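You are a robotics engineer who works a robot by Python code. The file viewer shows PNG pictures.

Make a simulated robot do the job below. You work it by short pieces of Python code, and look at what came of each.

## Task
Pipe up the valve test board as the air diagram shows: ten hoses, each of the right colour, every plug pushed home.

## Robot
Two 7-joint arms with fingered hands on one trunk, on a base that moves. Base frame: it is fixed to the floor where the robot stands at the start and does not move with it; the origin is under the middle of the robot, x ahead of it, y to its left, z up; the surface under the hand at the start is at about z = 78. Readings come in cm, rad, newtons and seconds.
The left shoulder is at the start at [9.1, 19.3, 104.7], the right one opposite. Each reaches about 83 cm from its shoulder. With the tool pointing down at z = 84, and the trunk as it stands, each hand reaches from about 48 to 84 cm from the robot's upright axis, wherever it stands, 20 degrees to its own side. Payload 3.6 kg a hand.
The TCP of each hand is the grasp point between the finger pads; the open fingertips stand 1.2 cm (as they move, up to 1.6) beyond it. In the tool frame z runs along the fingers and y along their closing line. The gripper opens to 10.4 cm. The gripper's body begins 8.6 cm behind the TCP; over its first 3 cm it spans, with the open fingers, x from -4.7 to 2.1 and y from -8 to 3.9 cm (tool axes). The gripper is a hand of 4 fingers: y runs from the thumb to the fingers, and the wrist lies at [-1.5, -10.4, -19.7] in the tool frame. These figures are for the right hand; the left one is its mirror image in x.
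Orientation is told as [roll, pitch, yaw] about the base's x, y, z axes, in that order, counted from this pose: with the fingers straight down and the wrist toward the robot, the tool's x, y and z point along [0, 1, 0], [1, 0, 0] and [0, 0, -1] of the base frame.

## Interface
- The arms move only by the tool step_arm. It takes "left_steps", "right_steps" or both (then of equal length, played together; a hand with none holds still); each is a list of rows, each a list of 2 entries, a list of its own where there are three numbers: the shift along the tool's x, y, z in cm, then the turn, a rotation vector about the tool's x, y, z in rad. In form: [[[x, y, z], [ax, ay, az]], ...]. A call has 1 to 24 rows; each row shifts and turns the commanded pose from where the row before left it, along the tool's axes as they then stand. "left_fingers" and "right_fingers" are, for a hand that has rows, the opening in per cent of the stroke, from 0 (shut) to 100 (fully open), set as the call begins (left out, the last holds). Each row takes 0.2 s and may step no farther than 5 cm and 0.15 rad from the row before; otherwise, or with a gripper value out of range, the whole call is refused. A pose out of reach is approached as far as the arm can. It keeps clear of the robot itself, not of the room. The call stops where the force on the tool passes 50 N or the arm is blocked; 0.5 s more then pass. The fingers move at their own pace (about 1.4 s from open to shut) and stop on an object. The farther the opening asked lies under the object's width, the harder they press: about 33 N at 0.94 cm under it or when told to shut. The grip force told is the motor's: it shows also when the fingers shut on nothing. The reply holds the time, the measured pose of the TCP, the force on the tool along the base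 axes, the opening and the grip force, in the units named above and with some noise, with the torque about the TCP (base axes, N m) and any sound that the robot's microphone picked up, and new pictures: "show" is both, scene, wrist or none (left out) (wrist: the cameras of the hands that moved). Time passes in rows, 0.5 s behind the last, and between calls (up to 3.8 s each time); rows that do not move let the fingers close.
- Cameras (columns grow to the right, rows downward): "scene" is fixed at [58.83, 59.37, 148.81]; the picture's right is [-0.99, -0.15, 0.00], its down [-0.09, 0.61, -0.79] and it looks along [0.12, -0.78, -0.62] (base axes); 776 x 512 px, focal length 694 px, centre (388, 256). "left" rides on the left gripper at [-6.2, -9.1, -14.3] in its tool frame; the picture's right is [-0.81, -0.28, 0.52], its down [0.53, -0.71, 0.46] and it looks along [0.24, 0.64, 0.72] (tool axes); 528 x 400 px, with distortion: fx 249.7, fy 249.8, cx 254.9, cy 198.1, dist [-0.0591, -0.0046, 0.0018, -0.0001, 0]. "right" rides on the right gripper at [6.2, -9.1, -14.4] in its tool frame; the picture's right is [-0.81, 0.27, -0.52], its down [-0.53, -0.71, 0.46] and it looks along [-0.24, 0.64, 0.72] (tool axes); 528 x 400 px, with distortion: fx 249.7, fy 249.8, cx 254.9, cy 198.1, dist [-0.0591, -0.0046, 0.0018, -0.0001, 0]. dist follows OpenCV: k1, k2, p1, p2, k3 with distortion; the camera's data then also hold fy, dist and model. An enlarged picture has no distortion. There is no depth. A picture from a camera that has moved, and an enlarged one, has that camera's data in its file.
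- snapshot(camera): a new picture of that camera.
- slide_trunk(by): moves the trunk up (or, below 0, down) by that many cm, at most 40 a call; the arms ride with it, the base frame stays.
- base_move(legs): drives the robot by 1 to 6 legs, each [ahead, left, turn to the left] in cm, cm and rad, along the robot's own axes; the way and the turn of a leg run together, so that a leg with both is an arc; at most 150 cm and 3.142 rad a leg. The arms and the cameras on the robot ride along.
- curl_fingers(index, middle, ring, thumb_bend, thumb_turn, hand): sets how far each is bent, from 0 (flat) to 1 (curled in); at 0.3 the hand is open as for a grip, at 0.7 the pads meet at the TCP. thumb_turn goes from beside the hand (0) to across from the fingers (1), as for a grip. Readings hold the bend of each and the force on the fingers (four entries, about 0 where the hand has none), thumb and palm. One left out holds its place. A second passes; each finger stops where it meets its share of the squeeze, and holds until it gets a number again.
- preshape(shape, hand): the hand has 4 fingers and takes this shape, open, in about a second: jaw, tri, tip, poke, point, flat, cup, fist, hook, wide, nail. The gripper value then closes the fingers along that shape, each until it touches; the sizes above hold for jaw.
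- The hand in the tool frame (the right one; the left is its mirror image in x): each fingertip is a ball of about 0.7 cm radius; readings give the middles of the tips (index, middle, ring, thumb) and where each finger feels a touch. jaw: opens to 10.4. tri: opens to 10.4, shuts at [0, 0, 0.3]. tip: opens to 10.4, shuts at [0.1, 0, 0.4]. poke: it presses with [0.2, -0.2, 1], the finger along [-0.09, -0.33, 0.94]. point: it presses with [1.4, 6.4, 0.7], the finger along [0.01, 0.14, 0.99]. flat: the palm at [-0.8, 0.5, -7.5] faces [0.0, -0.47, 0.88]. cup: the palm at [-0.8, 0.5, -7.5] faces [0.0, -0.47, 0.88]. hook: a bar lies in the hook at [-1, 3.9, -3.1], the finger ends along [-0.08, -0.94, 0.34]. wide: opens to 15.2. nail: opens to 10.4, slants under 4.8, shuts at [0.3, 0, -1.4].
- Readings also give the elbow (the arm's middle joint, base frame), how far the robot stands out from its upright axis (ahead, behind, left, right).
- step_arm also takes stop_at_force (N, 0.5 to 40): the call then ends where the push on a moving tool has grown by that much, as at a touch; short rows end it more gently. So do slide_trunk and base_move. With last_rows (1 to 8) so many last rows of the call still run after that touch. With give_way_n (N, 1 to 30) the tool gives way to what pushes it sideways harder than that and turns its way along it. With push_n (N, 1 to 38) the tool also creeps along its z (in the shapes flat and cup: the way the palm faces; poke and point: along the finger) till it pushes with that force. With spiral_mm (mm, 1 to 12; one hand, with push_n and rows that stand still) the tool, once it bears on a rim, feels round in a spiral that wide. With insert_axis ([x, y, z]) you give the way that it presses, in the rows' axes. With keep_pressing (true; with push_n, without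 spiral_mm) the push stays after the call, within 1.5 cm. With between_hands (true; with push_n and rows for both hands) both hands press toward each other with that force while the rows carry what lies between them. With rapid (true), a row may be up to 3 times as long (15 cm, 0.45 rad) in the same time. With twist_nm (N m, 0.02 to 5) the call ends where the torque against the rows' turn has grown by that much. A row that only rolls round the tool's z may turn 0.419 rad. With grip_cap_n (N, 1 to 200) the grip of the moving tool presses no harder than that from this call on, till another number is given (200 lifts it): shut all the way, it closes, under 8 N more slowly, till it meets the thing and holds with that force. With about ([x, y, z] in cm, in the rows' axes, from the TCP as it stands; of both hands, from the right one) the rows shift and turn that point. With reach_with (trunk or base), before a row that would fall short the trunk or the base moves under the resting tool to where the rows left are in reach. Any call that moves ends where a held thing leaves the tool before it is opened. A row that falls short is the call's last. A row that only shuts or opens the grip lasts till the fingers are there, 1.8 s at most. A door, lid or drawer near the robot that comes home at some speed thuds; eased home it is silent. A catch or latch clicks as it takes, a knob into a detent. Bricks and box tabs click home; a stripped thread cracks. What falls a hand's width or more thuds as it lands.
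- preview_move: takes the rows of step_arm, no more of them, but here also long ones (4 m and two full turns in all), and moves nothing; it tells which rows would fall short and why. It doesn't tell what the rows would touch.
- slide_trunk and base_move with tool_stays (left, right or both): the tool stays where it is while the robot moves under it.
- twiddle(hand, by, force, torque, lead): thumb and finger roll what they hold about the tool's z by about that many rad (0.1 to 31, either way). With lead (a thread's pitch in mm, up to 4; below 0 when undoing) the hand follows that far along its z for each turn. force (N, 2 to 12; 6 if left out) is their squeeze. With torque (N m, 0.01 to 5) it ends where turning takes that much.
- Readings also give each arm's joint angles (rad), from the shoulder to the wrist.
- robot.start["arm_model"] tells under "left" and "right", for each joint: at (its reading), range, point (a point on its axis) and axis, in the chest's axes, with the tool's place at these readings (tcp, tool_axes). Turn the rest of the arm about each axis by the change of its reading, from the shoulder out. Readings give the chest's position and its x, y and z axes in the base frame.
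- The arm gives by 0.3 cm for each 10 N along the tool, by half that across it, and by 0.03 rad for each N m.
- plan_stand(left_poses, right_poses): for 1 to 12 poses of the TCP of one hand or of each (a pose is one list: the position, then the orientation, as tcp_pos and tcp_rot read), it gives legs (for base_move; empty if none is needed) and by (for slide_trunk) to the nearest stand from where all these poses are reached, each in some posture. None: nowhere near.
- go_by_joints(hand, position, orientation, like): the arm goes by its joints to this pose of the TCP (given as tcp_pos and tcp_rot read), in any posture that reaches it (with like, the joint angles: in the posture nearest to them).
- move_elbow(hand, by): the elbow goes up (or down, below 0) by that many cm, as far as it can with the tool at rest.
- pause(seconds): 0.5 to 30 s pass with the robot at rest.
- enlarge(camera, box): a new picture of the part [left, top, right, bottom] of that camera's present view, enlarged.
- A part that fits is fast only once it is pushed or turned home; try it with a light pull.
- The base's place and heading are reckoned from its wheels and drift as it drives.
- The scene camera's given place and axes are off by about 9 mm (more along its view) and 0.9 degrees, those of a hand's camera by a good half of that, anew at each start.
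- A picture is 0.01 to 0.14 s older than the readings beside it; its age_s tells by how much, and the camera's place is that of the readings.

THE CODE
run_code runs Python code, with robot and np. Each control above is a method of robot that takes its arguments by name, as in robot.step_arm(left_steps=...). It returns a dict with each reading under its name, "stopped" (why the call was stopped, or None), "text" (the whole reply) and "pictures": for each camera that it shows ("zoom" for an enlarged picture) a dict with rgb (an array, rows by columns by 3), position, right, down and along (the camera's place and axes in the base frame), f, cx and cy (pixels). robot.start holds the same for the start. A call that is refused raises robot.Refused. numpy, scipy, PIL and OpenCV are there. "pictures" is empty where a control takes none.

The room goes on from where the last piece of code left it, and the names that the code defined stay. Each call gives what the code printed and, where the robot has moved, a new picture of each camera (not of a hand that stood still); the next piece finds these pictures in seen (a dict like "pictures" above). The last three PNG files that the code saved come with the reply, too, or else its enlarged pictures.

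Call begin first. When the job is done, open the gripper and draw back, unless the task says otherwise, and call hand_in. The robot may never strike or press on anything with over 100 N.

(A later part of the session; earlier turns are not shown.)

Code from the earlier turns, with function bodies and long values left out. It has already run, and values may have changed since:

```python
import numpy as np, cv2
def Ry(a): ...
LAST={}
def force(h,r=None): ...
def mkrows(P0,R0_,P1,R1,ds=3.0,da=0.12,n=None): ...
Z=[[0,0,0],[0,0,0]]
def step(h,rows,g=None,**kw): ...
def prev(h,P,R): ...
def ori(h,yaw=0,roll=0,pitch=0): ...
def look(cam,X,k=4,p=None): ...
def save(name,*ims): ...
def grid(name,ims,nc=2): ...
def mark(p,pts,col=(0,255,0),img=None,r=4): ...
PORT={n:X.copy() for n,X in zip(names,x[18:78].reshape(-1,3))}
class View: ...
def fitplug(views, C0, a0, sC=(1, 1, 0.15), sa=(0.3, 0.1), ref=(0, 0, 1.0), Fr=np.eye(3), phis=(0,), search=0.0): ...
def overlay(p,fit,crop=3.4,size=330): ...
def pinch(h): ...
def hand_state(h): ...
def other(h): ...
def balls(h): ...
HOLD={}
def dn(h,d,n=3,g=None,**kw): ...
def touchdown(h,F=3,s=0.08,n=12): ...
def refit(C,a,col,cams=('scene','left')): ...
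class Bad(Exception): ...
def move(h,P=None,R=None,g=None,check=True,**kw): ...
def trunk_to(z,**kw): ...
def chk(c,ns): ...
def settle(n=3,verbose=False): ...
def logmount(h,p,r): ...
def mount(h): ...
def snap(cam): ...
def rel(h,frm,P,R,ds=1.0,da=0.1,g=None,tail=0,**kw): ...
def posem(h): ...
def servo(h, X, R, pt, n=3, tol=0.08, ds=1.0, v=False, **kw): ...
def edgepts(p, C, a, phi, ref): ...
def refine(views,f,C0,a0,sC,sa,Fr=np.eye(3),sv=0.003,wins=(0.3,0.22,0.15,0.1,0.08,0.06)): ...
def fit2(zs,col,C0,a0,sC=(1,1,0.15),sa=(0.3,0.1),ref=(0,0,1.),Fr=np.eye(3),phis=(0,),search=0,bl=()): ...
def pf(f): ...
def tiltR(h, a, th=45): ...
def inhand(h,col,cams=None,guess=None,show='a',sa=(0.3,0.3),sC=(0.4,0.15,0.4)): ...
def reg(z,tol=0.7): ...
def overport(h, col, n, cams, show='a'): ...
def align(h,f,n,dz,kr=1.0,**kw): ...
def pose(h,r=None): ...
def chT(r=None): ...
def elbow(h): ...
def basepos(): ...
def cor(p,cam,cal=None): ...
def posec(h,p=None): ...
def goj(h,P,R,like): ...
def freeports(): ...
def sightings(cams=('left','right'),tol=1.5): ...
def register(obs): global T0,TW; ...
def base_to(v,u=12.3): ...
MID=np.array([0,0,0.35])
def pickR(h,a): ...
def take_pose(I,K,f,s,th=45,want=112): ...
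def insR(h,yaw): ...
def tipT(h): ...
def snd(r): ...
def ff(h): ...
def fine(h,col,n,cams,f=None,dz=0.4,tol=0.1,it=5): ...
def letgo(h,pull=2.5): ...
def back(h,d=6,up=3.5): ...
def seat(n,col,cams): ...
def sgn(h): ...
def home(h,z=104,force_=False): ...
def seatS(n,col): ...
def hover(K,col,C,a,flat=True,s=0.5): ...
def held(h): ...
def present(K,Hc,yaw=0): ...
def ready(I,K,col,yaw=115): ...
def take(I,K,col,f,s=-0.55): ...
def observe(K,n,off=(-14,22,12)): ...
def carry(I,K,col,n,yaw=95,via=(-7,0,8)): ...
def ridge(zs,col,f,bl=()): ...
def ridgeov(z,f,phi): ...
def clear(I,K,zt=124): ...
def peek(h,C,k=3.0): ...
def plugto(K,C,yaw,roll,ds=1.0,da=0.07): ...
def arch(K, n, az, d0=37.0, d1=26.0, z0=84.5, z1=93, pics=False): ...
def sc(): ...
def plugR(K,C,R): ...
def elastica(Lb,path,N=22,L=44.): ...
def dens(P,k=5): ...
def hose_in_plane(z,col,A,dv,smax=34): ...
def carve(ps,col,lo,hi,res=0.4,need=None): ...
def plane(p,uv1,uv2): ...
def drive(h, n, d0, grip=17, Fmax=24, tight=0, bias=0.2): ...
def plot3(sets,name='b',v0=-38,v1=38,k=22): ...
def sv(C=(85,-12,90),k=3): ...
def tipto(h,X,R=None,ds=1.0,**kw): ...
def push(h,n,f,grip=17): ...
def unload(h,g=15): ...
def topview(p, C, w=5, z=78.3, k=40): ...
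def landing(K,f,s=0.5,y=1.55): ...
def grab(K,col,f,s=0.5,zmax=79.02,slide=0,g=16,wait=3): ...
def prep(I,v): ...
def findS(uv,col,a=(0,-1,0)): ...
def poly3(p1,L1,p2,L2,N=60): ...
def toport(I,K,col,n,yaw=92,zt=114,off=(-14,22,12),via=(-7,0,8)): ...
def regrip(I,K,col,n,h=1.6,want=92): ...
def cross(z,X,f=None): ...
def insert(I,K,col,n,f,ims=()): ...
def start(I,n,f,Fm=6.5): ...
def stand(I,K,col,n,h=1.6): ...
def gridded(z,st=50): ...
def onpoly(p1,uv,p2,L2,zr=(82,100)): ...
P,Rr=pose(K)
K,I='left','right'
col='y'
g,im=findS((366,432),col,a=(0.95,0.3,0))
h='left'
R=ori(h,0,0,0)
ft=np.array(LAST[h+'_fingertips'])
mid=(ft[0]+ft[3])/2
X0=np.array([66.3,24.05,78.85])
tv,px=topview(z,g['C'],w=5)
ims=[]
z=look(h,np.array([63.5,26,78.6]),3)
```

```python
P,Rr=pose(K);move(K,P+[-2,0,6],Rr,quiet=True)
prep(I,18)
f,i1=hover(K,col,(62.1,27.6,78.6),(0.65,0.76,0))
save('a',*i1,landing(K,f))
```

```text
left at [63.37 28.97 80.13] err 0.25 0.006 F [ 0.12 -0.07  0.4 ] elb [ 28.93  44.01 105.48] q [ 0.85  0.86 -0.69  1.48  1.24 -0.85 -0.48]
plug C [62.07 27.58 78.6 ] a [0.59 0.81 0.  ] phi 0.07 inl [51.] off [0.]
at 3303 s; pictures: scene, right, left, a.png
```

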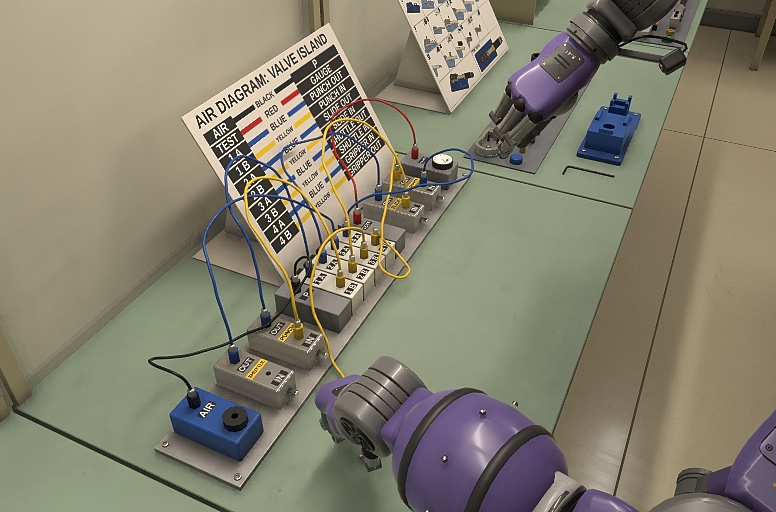

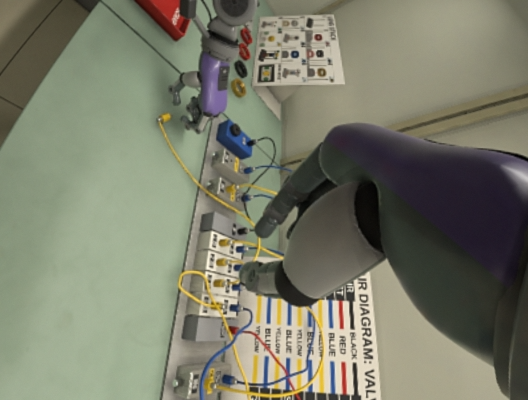

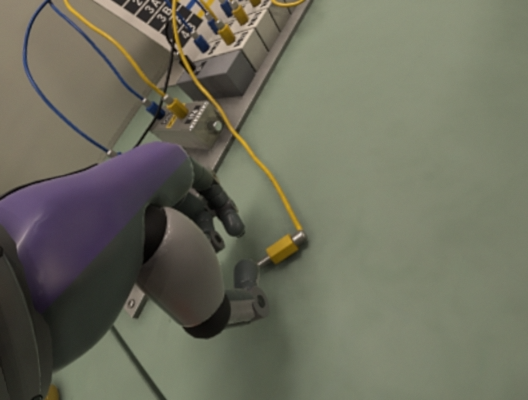

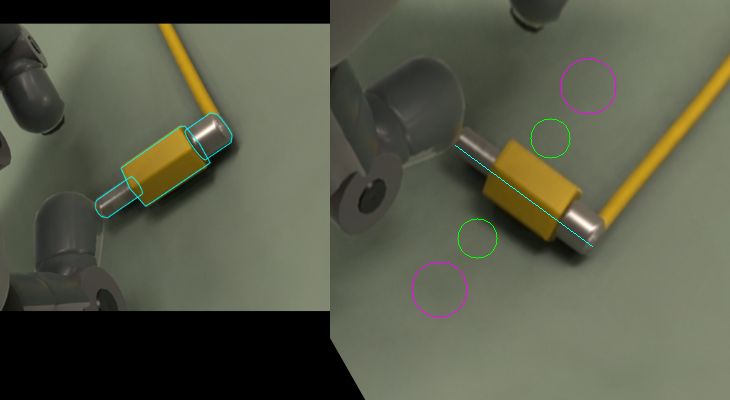

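```python
f,i2=grab(K,col,f)
present(K,(61,21,95))
save('a',*i2,look(I,np.array([66,14,92.]),1.6))
```

```text
down [0.06 0.02 0.14] closed [-0.05  0.17  0.17] z 78.78 (6.0, 4.4) None
held (4.3, 3.9) [-0.41, 1.27, -1.33] [-0.31, -1.35, -1.47]
inhand C [-1.07 -0.08 -1.28] a [ 1.    0.04 -0.05] theta -92.9 tip [ 1.23  0.01 -1.4 ] phi -0.52 [47.] [0.]
left at [61.22 19.58 93.76] err 0.26 0.011 F [-0.51 -0.05 -0.4 ] elb [22.23 38.92 98.12] q [ 0.47  0.6  -0.17  1.44  2.27 -0.88 -0.14]
at 3327 s; pictures: scene, left, a.png
```

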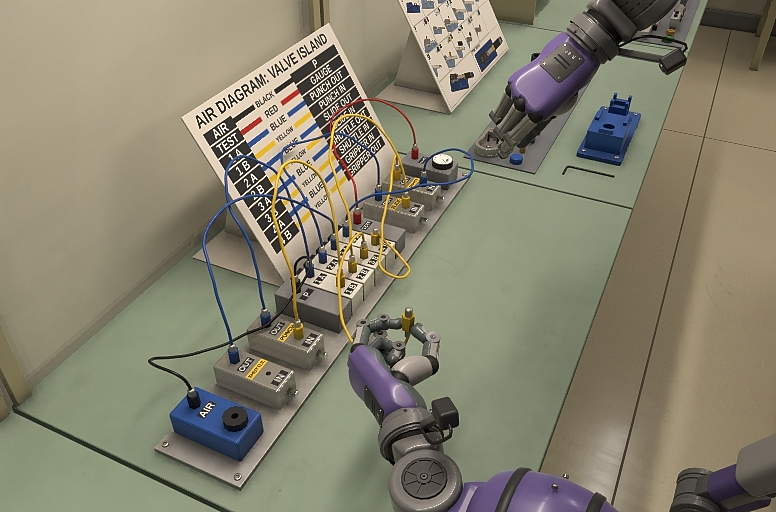

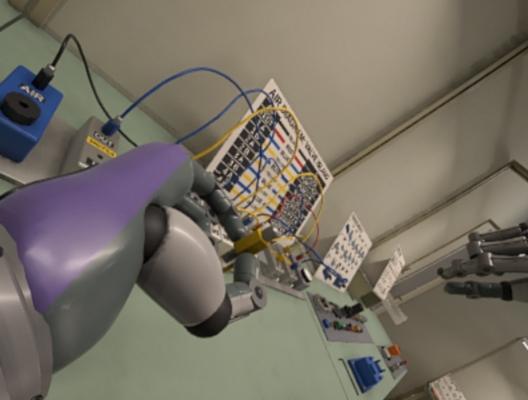

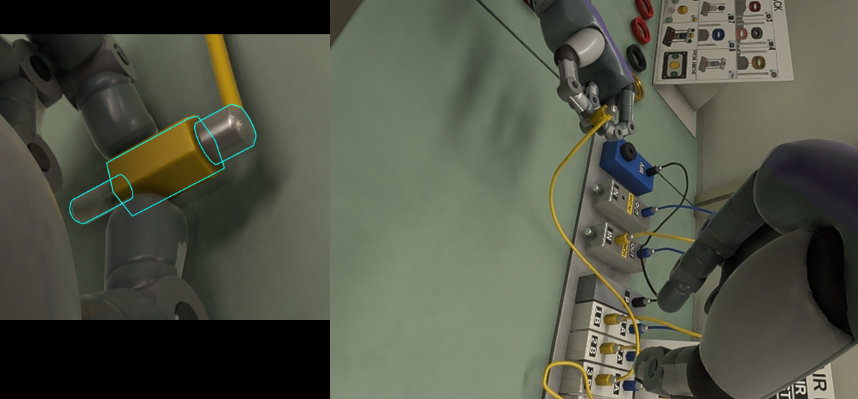

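```python
P,Rr=pose(I);move(I,[55,-10,107],ori(I,70,-25,0),quiet=True)
RK=ori(K,0,90,0);move(K,np.array([59,11,95])-RK@HOLD[K][0],RK,ds=1.0,stop_at_force=3);held(K)
f,i3=ready(I,K,col)
save('a',*i3,look(I,f['C'],2.2));save('b',look('scene',f['C']+[5,0,-5],3.2))
```

```text
left at [59.2   9.71 94.19] err 0.28 0.005 F [ 0.45 -0.8  -0.3 ] elb [20.97 36.76 96.28] q [ 0.42  0.53 -0.32  1.66  2.16 -0.62 -0.09]
right at [ 55.34   9.16 102.72] err 0.11 0.009 F [-0.02  0.41 -1.1 ] elb [ 44.43 -31.94 130.17] q [-0.89  2.55  1.03  2.19  0.63 -0.29  0.04]
inhand C [-1.03 -0.07 -1.13] a [ 1.    0.04 -0.06] theta -93.7 tip [ 1.26  0.03 -1.27] phi 0.45 [44. 48.] [0.   0.06]
at 3335 s; pictures: scene, right, left, a.png, b.png
```

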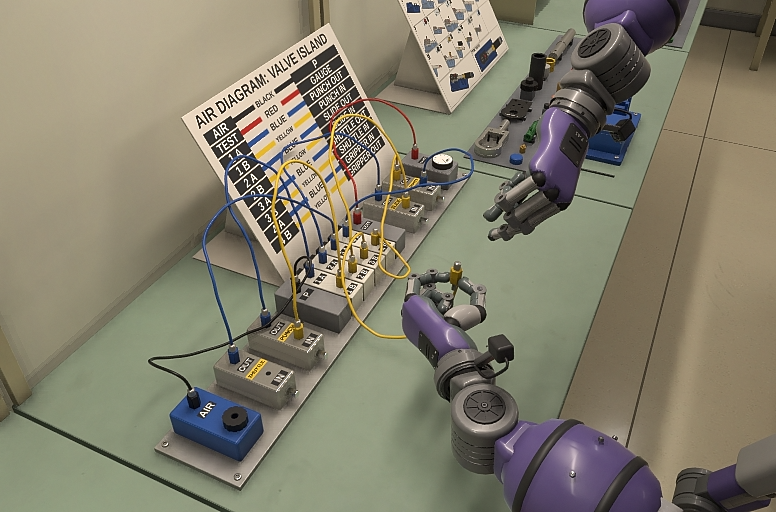

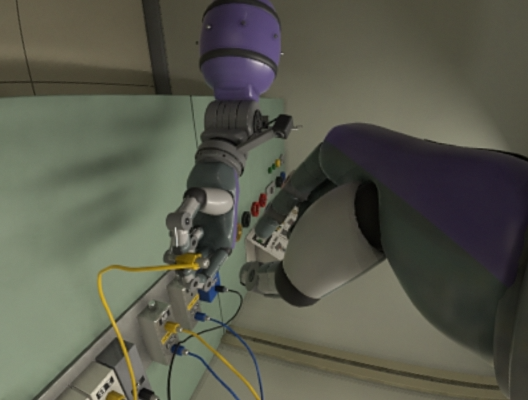

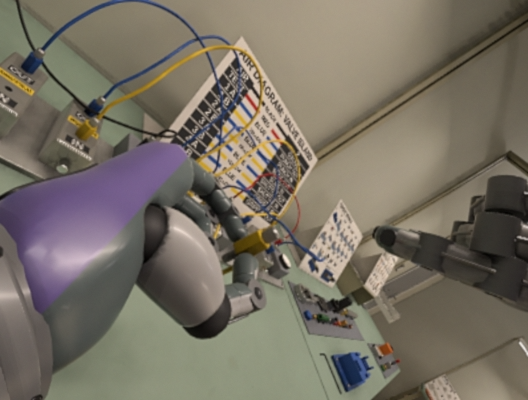

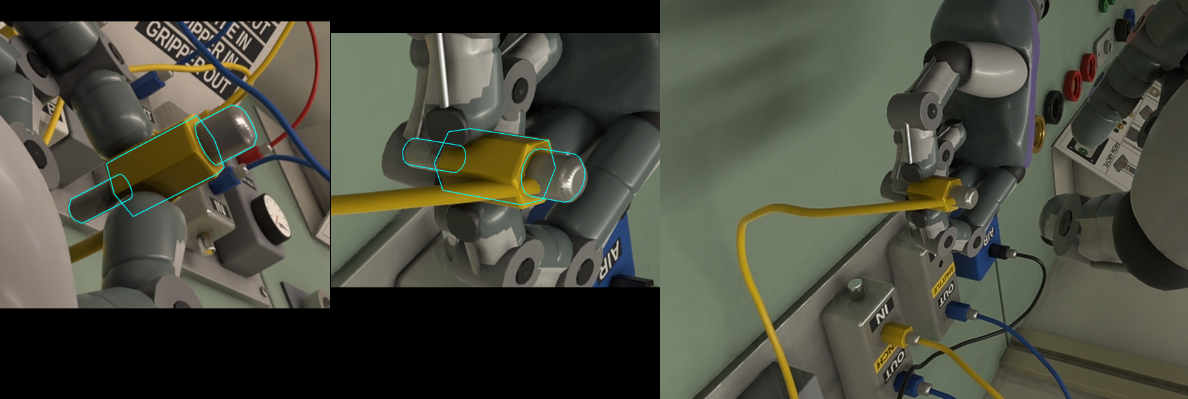

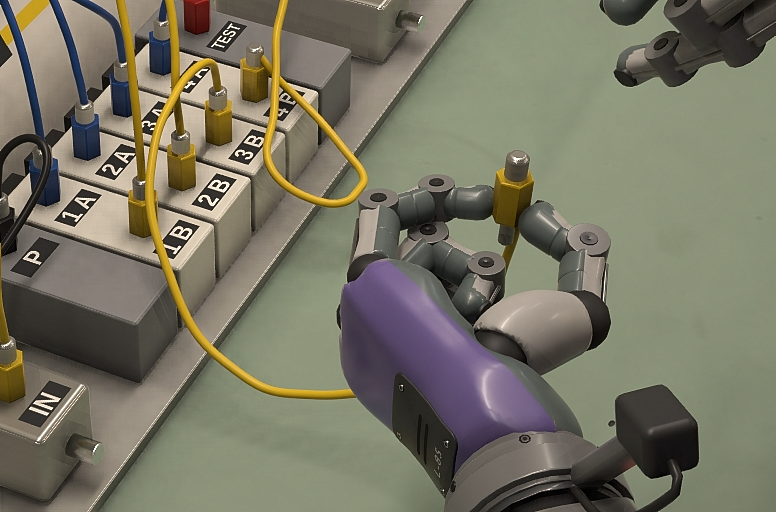

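```python
P,Rr=pose(I);move(I,P+[-1,-12,5],ori(I,80,-25,0),quiet=True)
home(I,104,force_=True)
RK=ori(K,0,90,0)
for Hc in ((61,21,93),(61,28,91.5)):
    r=move(K,np.array(Hc)-RK@HOLD[K][0],RK,ds=1.0,stop_at_force=2.0);held(K)
prep(I,20)
Hc=pose(K)[0]+pose(K)[1]@HOLD[K][0]
save('a',look(I,Hc+[4,-8,-2],2.2),look(K,Hc,3))
for yw in (95,105,115):
    RI=ori(I,yw,-45,0);print(yw,prev(I,Hc+[0,0,0.5],RI)['text'][:200])
```

```text
goj None [ 0.59  1.42 -0.15  2.07  1.46 -1.01  0.44] [ 21.54 -47.48 119.47]
left at [60.96 19.82 91.94] err 0.13 0.003 F [-0.75  0.4  -0.5 ] elb [22.29 37.82 97.42] q [ 0.47  0.57 -0.16  1.36  2.28 -0.92 -0.2 ]
left at [60.87 26.77 90.34] err 0.26 0.003 F [-0.55  0.77 -1.3 ] elb [24.15 39.42 98.66] q [ 0.55  0.62 -0.11  1.11  2.35 -1.14 -0.29]
95 every row is in reach
right fingertips at the last pose, as now bent (base frame): [[66.8, 10.6, 91.7], [63.5, 9.1, 96.0], [64.0, 8.7, 97.6], [66.0, 7.1, 91.8]]
105 every row is in reach
right fingertips at the last pose, as now bent (base frame): [[66.5, 10.7, 91.7], [63.5, 8.6, 96.0], [64.0, 8.3, 97.7], [66.3, 7.2, 91.8]]
115 every row is in reach
right fingertips at the last pose, as now bent (base frame): [[66.2, 10.7, 91.7], [63.6, 8.1, 95.9], [64.2, 7.9, 97.6], [66.7, 7.2, 91.7]]
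at 3353 s; pictures: scene, right, left, a.png
```

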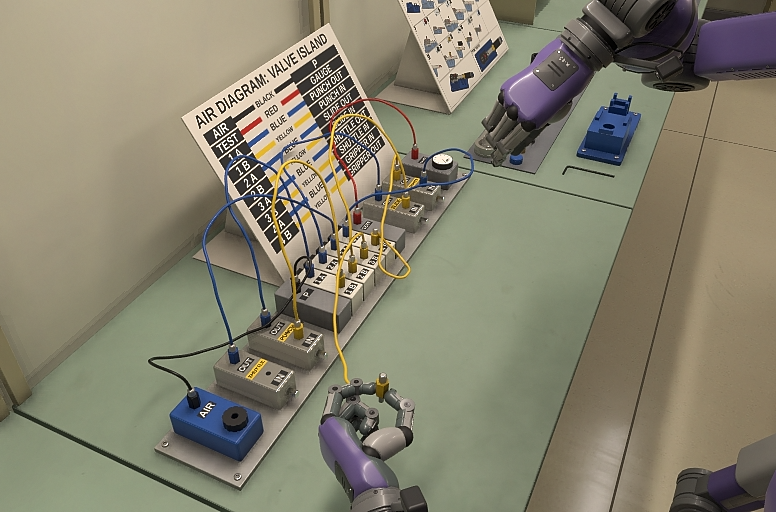

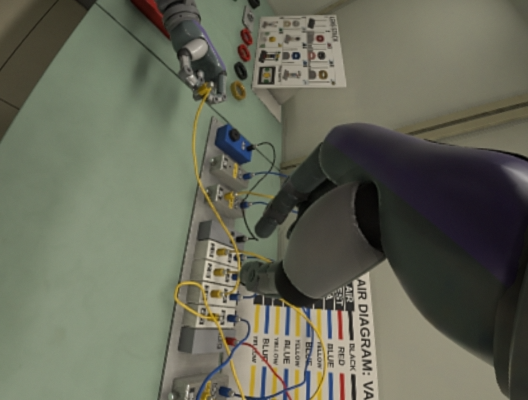

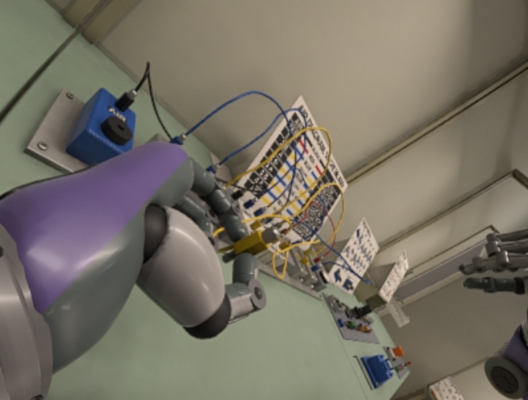

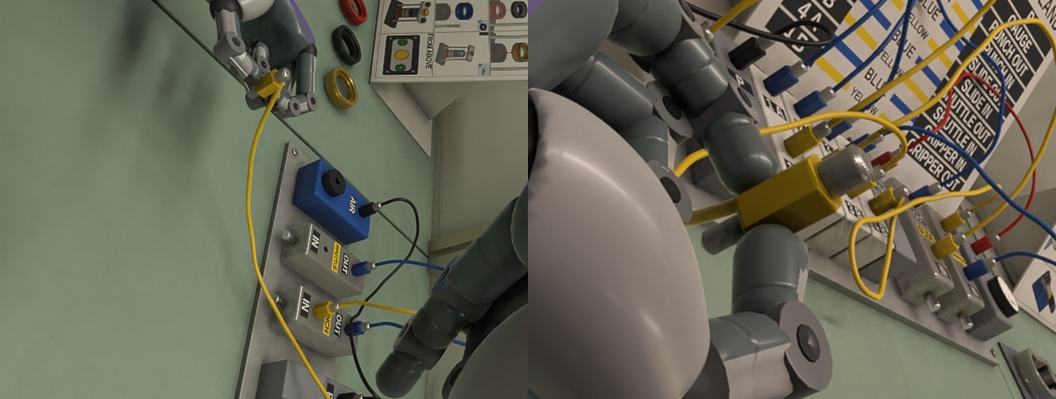

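```python
fK,iK=inhand(K,col,[K,I],sa=(.2,.2),show=None)
RK=ori(K,0,68,0)
r=move(K,np.array((60.5,31.5,91.0))-RK@HOLD[K][0],RK,ds=0.6,da=0.05,stop_at_force=1.8);held(K)
move(I,[56,12,104],ori(I,80,-35,0),quiet=True)
fK,iK2=inhand(K,col,[K,I],sa=(.2,.2),show=None);Hc=fK['C'];print(pf(fK))
save('a',*iK,*iK2);save('b',look(I,Hc+[3,-6,-2],2.2),look(K,Hc,3),sv(Hc+[4,-6,-2],4))
```

```text
inhand C [-1.05 -0.13 -1.21] a [ 1.    0.04 -0.04] theta -92.4 tip [ 1.24 -0.04 -1.31] phi 0.42 [49. 40.] [0.   0.03]
left at [60.49 30.76 89.8 ] err 0.27 0.007 F [ 1.11  0.13 -0.7 ] elb [ 22.75  43.91 102.14] q [ 0.5   0.81 -0.14  1.3   2.15 -0.99 -0.24]
inhand C [-1.08 -0.16 -1.26] a [ 1.    0.04 -0.06] theta -93.4 tip [ 1.21 -0.07 -1.4 ] phi 0.38 [43. 42.] [0.   0.06]
C [60.31 31.44 91.06] a [ 0.04  0.42 -0.91] phi 0.38 inl [43. 42.] off [0.   0.06]
at 3357 s; pictures: scene, right, left, a.png, b.png
```

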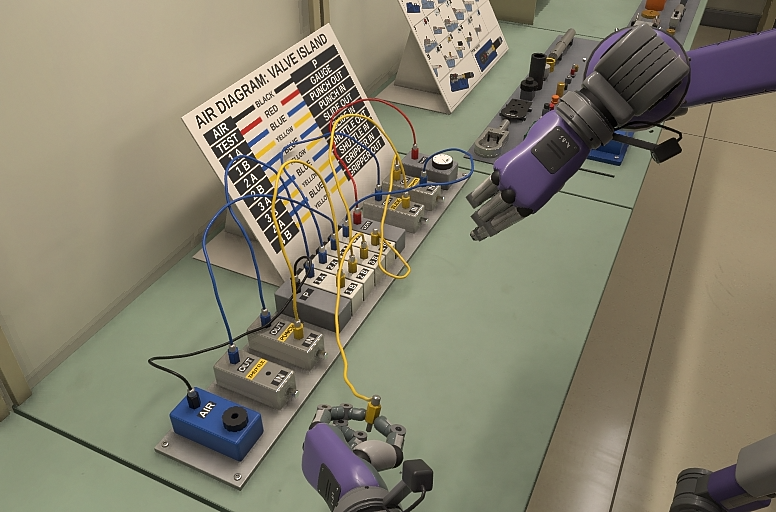

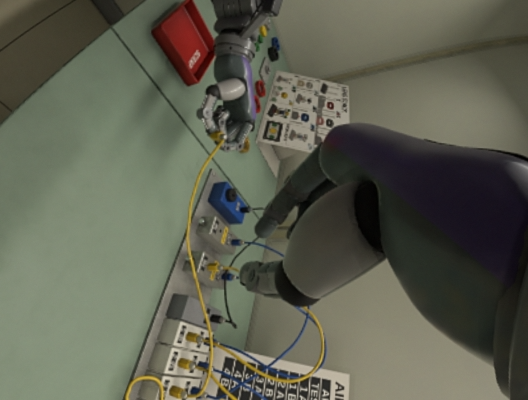

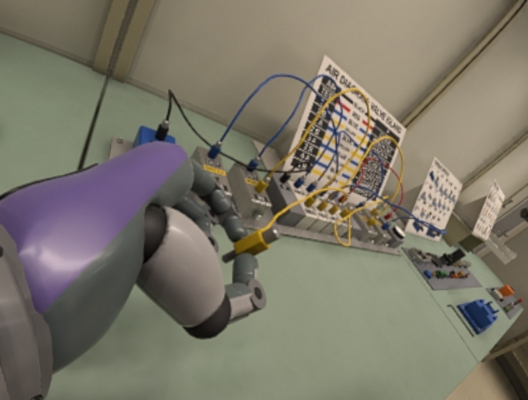

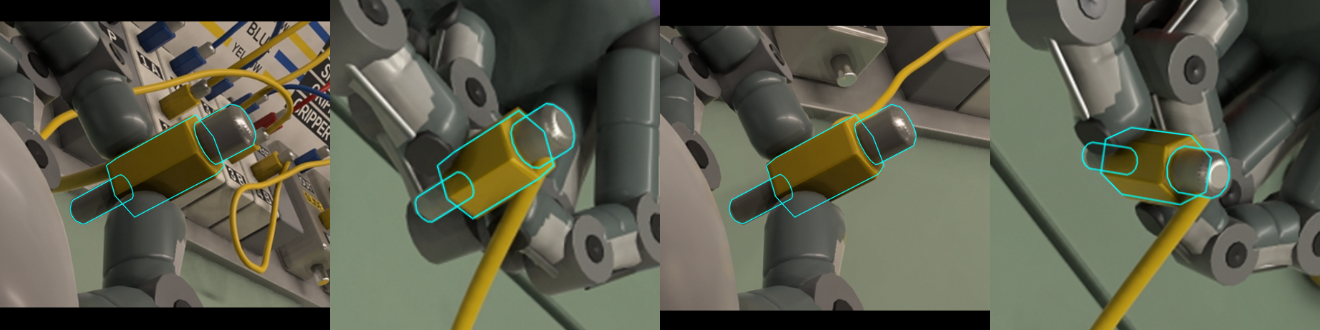

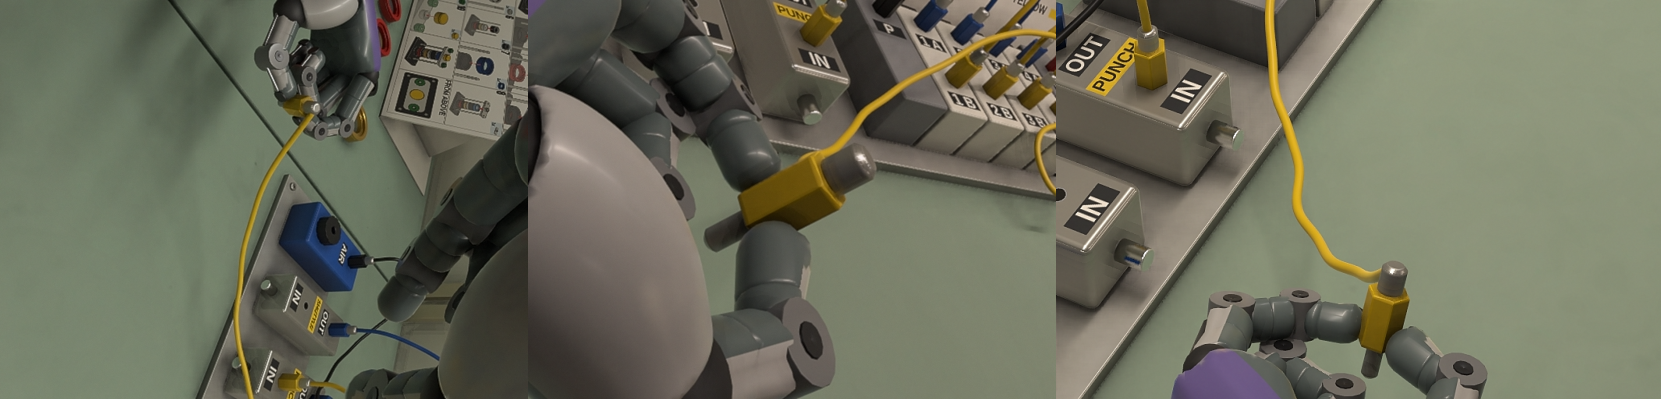

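```python
RK=ori(K,12,66,0)
r=move(K,np.array((60.5,32.0,91.0))-RK@HOLD[K][0],RK,ds=0.6,da=0.05,stop_at_force=1.8);held(K)
fK,iK=inhand(K,col,[K,I],sa=(.15,.15),show=None)
G,R,ang=take_pose(I,K,fK,-0.55,want=100);print(ang,G,R)
print(prev(I,G-R@MID,R)['text'][:300])
move(I,G-8*R[:,2]-3*fK['a']+[0,-3,0],R,ds=1.5,stop_at_force=3)
move(I,G-5.5*R[:,2]-2.5*fK['a'],R,ds=1.0,stop_at_force=3);held(K)
f,i3=inhand(K,col,[K,I],sa=(0.2,0.2),show=None)
save('a',*i3,look(I,f['C'],2.5),sv(f['C'],6))
```

```text
left at [60.47 31.3  89.52] err 0.06 0.003 F [ 0.35 -0.1  -0.1 ] elb [ 27.29  43.32 103.11] q [ 0.72  0.79 -0.24  1.06  2.11 -1.26 -0.36]
inhand C [-1.01 -0.09 -1.12] a [ 1.    0.04 -0.08] theta -94.4 tip [ 1.28  0.   -1.3 ] phi 0.38 [49. 40.] [0.  0.1]
97.8314170778746 [60.37 31.71 91.32] [[-0.6   0.04  0.8 ]
 [ 0.4   0.88  0.25]
 [-0.69  0.47 -0.55]]
every row is in reach
right fingertips at the last pose, as now bent (base frame): [[67.6, 14.1, 92.1], [63.1, 11.8, 94.5], [63.1, 10.6, 95.9], [66.5, 11.1, 90.5]]
right at [53.71 25.39 98.29] err 0.17 0.005 F [ 0.01  0.32 -0.2 ] elb [ 35.76 -17.48  98.17] q [ 0.98  0.11 -1.35  1.93 -0.38 -0.86  0.19]
right at [55.59 29.15 96.39] err 0.14 0.005 F [-0.2  -0.37  1.  ] elb [ 35.87 -13.9   98.33] q [ 0.98  0.   -1.33  1.72 -0.42 -0.75  0.22]
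inhand C [-1.05 -0.11 -1.17] a [ 1.    0.05 -0.07] theta -94.2 tip [ 1.24  0.01 -1.34] phi 0.35 [53. 42.] [0.  0.1]
at 3367 s; pictures: scene, right, left, a.png
```

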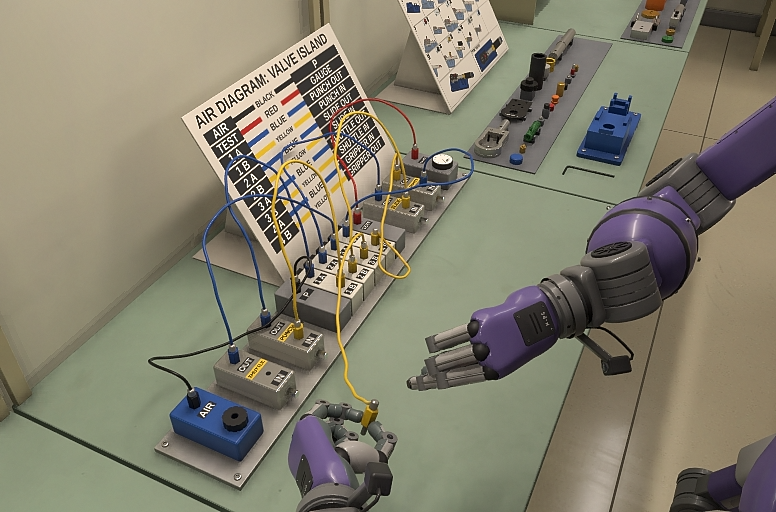

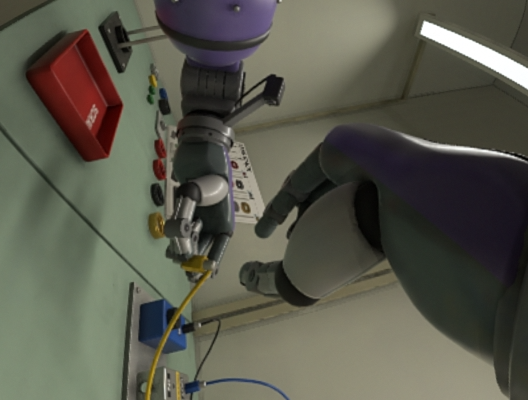

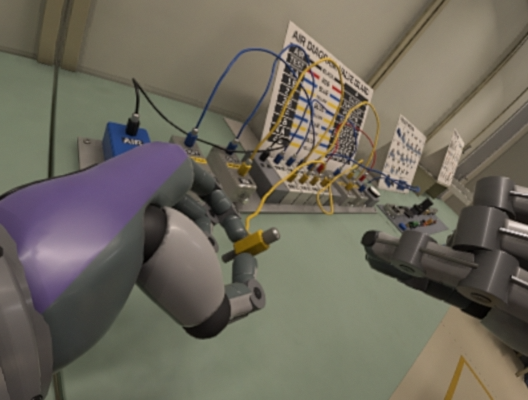

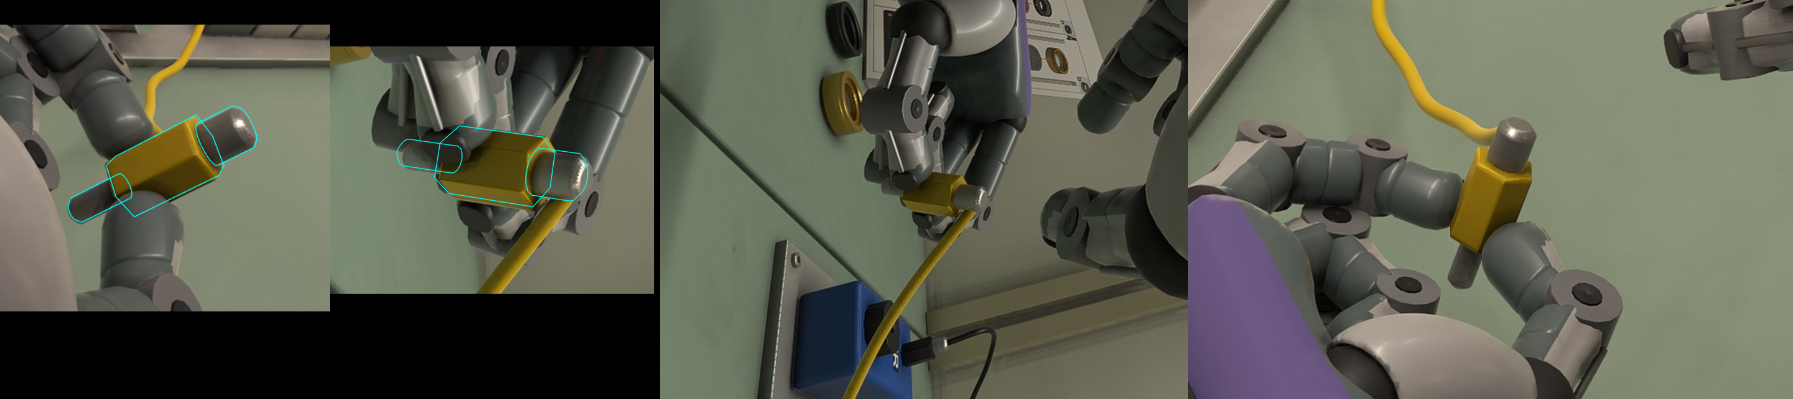

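```python
f,ims=take(I,K,col,f)
grid('a',ims,3);save('b',look(I,f['C'],3),sv(f['C'],7))
```

```text
take angle 100
offset in tool [ 0.09 -0.02  0.01] a [ 0.68 -0.03  0.73] [44. 21.]
closed (5.6, 5.2) [0.15, 1.21, 0.4] [0.06, -1.18, 0.28] K (4.2, 4.0)
inhand C [ 0.61 -0.09  0.64] a [ 0.65 -0.08  0.75] theta 40.9 tip [ 2.11 -0.26  2.37] phi 0.07 [43. 33.] [0.   0.01]
at 3376 s; pictures: scene, right, left, a.png, b.png
```

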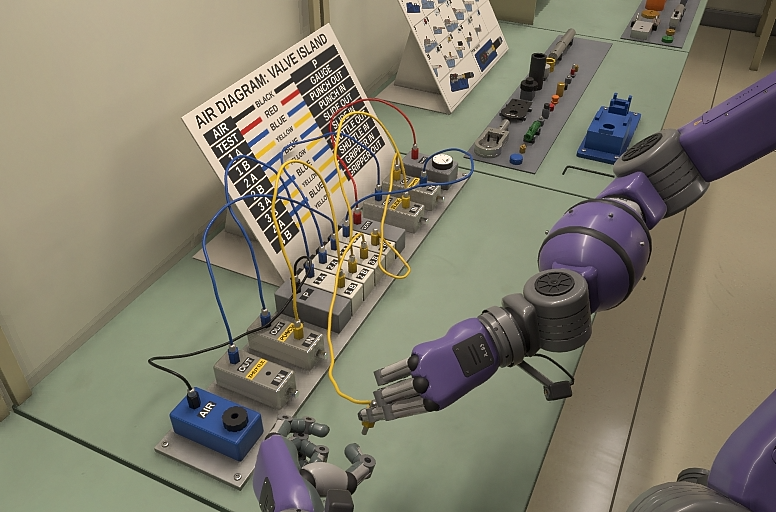

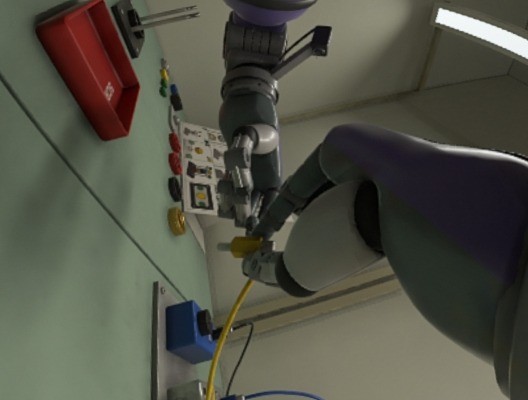

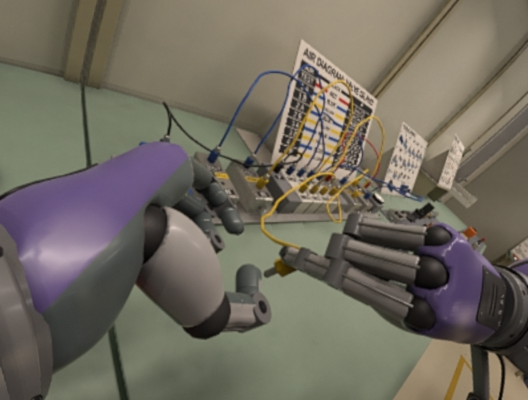

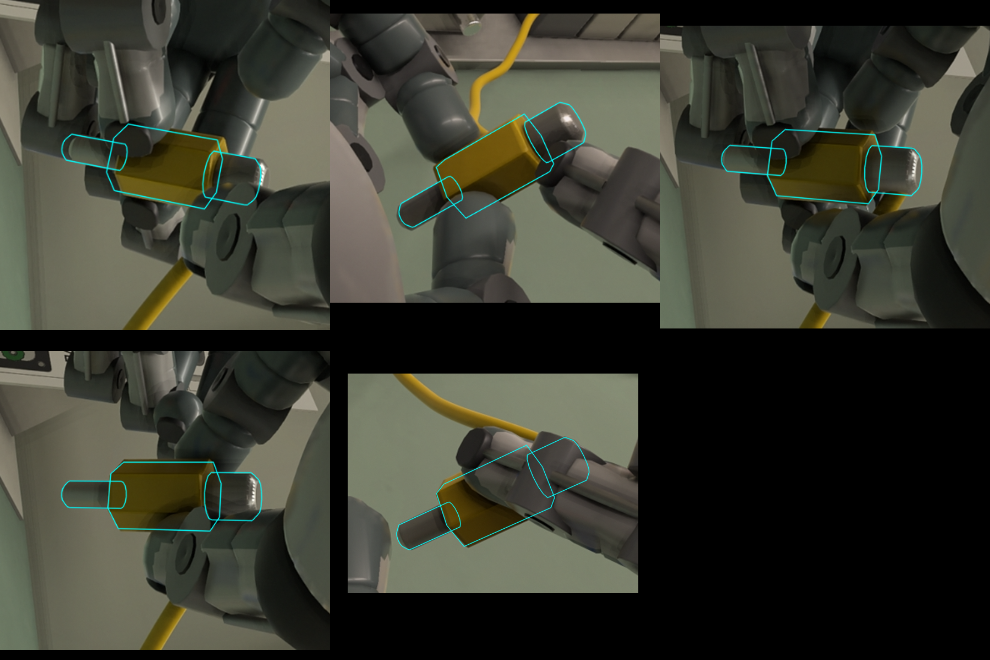

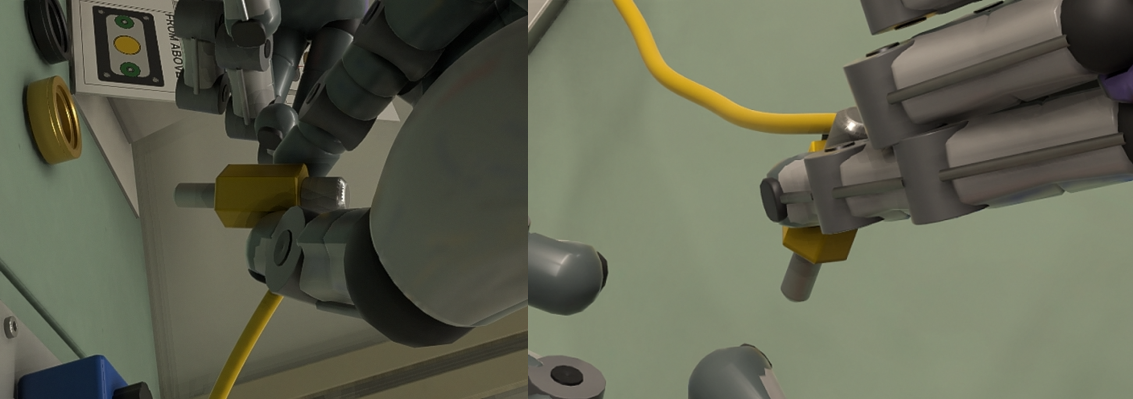

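```python
n='SHUTTLE_IN';Pt=PORT[n]
PK,RK=pose(K);move(K,PK-4*RK[:,2],RK,quiet=True)
R=insR(I,80)
tipto(I,[63,26,90],R,ds=1.0,stop_at_force=3)
PK,RK=pose(K);move(K,[60,PK[1]+2,101],ori(K,20,45,0),quiet=True)
move(K,[62,45,102],ori(K,65,-5,0),quiet=True)
move(K,[64,46,95.5],ori(K,100,-55,0))
trunk_to(114,tool_stays='both');held(I)
ims=[]
for X in ([70,27,89],[75,26,87.5]):
    r=tipto(I,X,insR(I,77),ds=0.8,stop_at_force=3);ims+=[sv((74,20,85),3.2),look(I,np.array([76,20,84.]),1.5)]
grid('a',ims,2)
```

```text
left at [63.85 46.08 95.56] err 0.18 0.006 F [-0.02 -0.63  0.6 ] elb [ 23.54  47.77 107.98] q [ 0.61  1.    0.02  1.25  2.   -1.28 -2.51]
trunk [18.14, -2.97, 113.82] None
at 3394 s; pictures: scene, right, left, a.png
```

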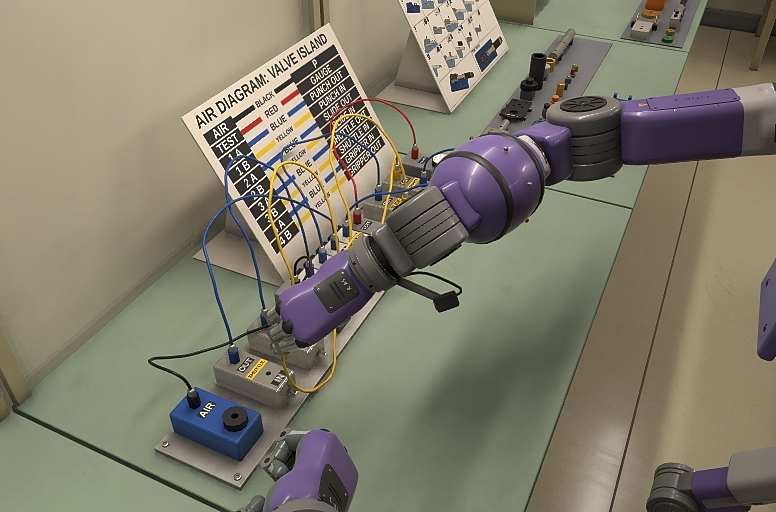

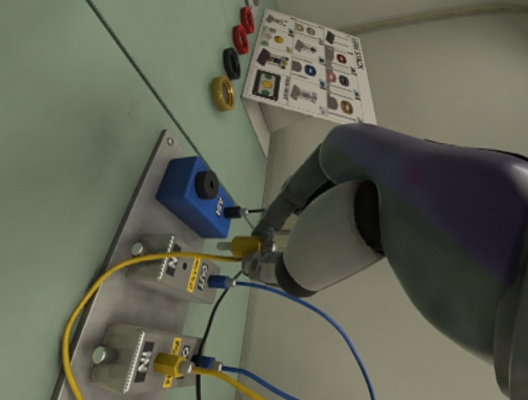

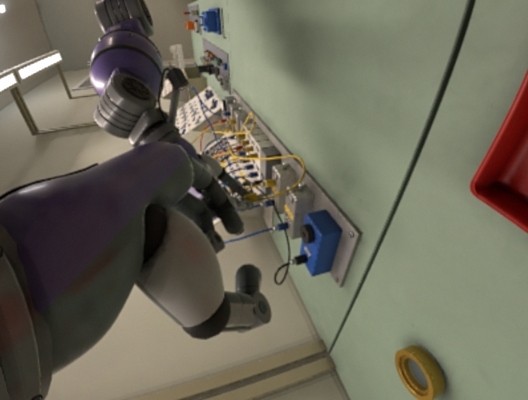

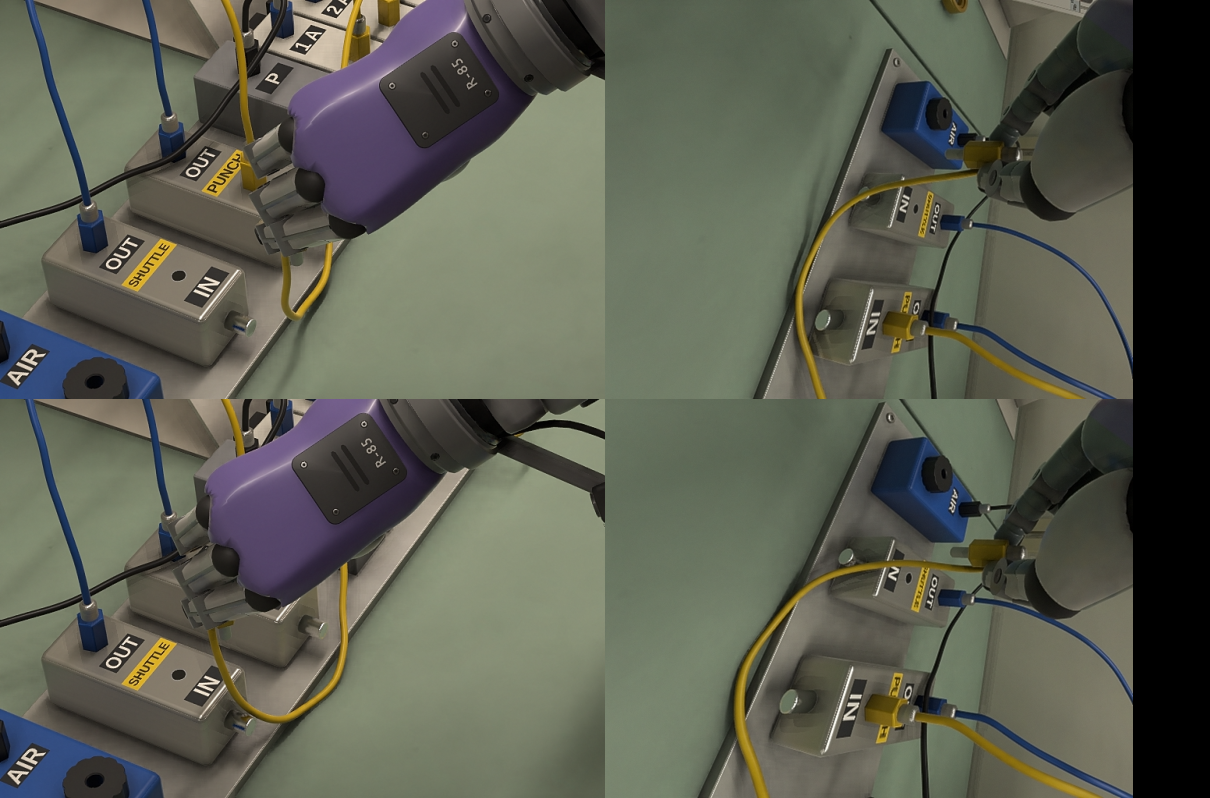

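```python
print(prev(I,Pt+[0,0,-1.3]-insR(I,62)@tipT(I),insR(I,62))['text'][:150])
ims=[]
R=insR(I,63)
for X in ([72.5,21.5,88],[76.5,21.3,87],[80,21.5,86]):
    r=tipto(I,X,R,ds=0.8,stop_at_force=3);print(r['stopped'],force(I))
    ims.append(look(I,np.array([77,22,84.]),1.8));ims.append(look(K,np.array([77,22,84.]),3.5))
    if r['stopped']: break
grid('a',ims[0::2]+ims[1::2],len(ims)//2)
```

```text
every row is in reach
right fingertips at the last pose, as now bent (base frame): [[83.2, 2.1, 84.1], [79.7, 3.2, 89.4], [80.0, 2.5, 90.9], [81.6, 0.
None [ 0.18 -0.26 -1.1 ]
None [0.62 0.71 0.2 ]
None [ 0.88 -0.15  0.9 ]
at 3401 s; pictures: scene, right, a.png
```

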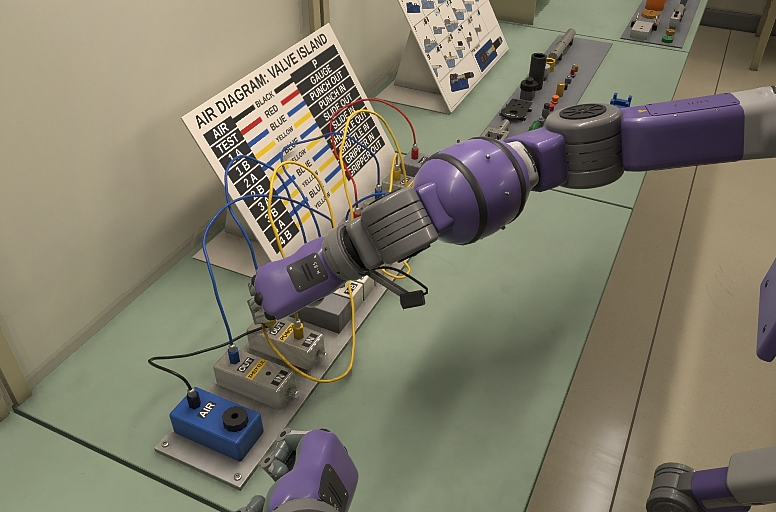

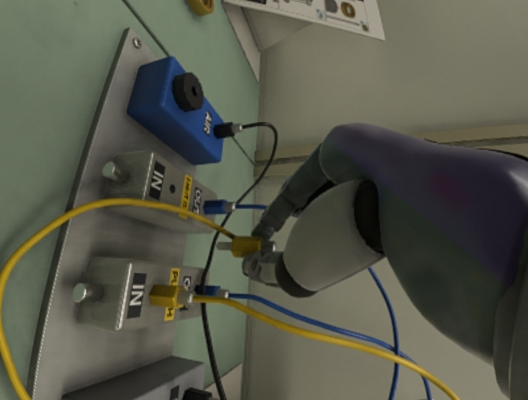

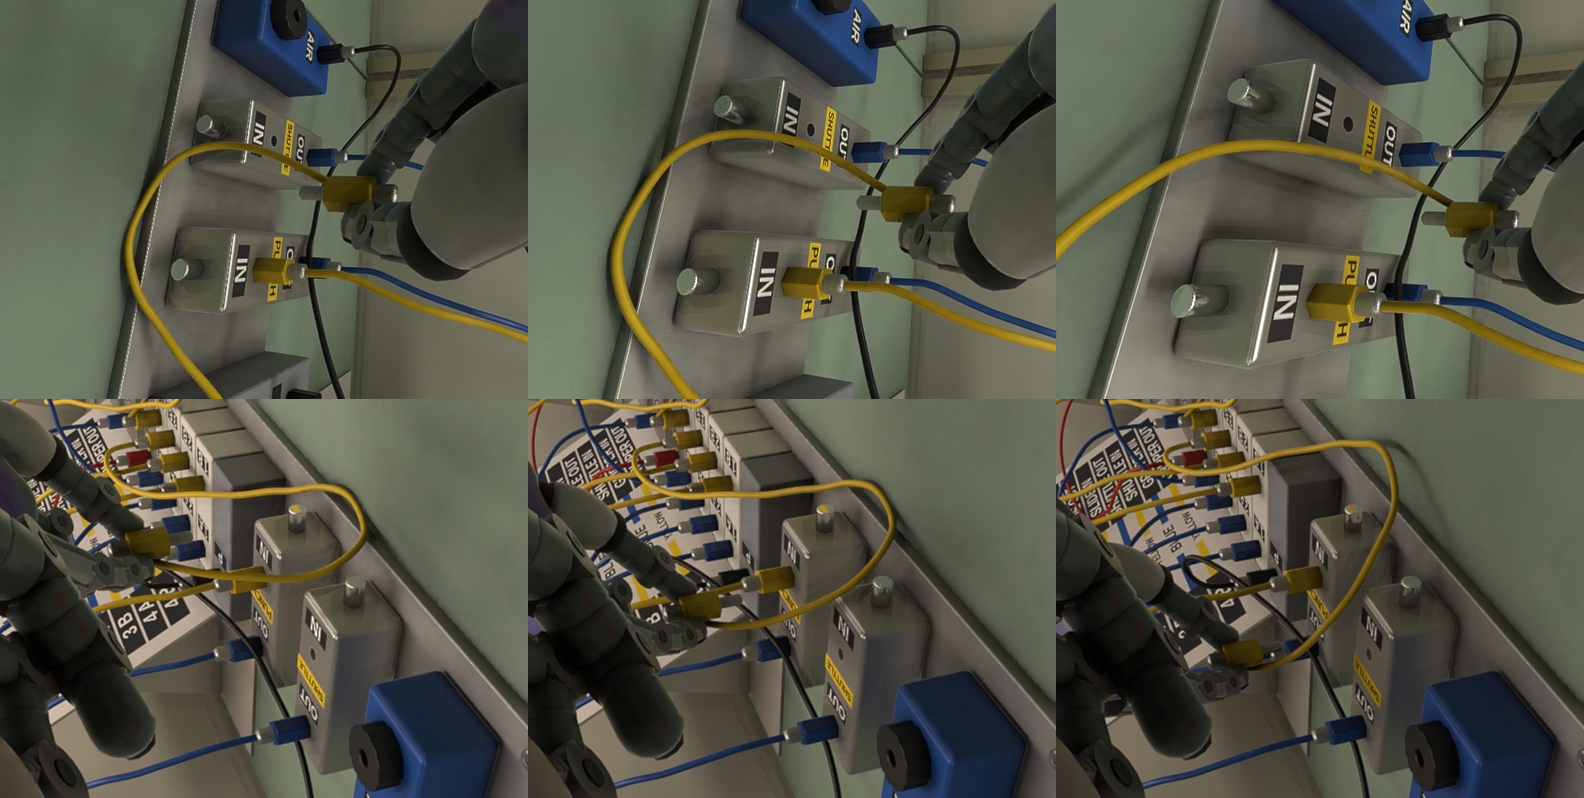

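```python
zR,zL=ims[4],ims[5]
LR=[(400,210),(370,186),(330,166),(280,151),(220,145),(160,151),(100,176),(50,209),(5,250)]
LL=[(205,266),(235,257),(262,232),(290,190),(315,148),(333,112),(339,80),(333,52),(315,42)]
X=poly3(zR,LR,zL,LL,30);print(np.round(X[::3],1))
zS=look('scene',np.array([77,22,84.]),5)
save('a',mark(zS,X[::2]))
```

```text
[[80.8 21.9 87.3]
 [79.7 23.  86. ]
 [78.2 23.5 84.9]
 [76.6 23.6 83.9]
 [75.3 23.5 83. ]
 [74.2 23.1 82.1]
 [73.2 22.5 81.2]
 [72.7 21.8 80.4]
 [72.2 20.9 79.7]
 [71.7 20.  79.1]
 [71.1 19.3 79.2]
 [70.2 19.2 80.5]]
at 3401 s; pictures: a.png
```

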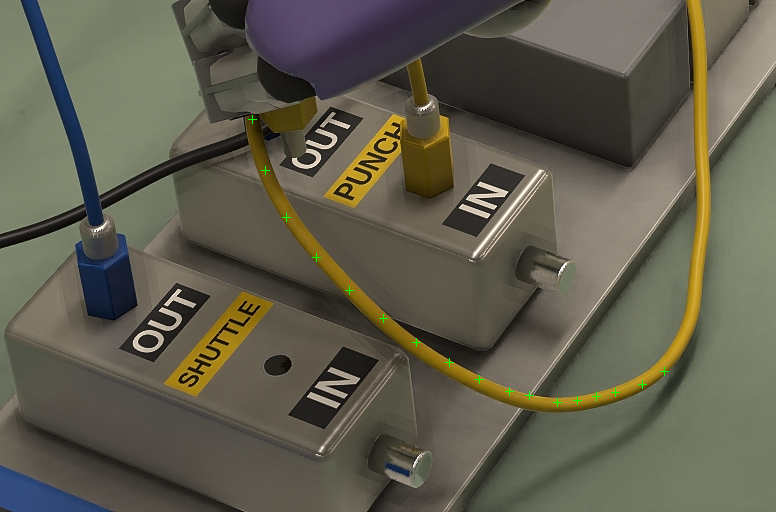

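```python
R=insR(I,85);ims=[]
for X in (Pt+[0.8,0,3.8],Pt+[0,0,2.2],Pt+[0,0,1.0]):
    r=tipto(I,X,R,ds=0.6,stop_at_force=3);print(r['stopped'],force(I))
    ims+=[look(I,Pt+[0,0,1.5],3),look(K,Pt+[0,0,1.5],6),sv(Pt+[0,0,1.5],8)[:,40:568]]
    if r['stopped']: break
grid('a',ims,3)
```

```text
None [ 0.12 -0.38  0.  ]
None [ 0.31 -0.32  0.4 ]
None [-0.3   0.64 -0.8 ]
at 3405 s; pictures: scene, right, a.png
```

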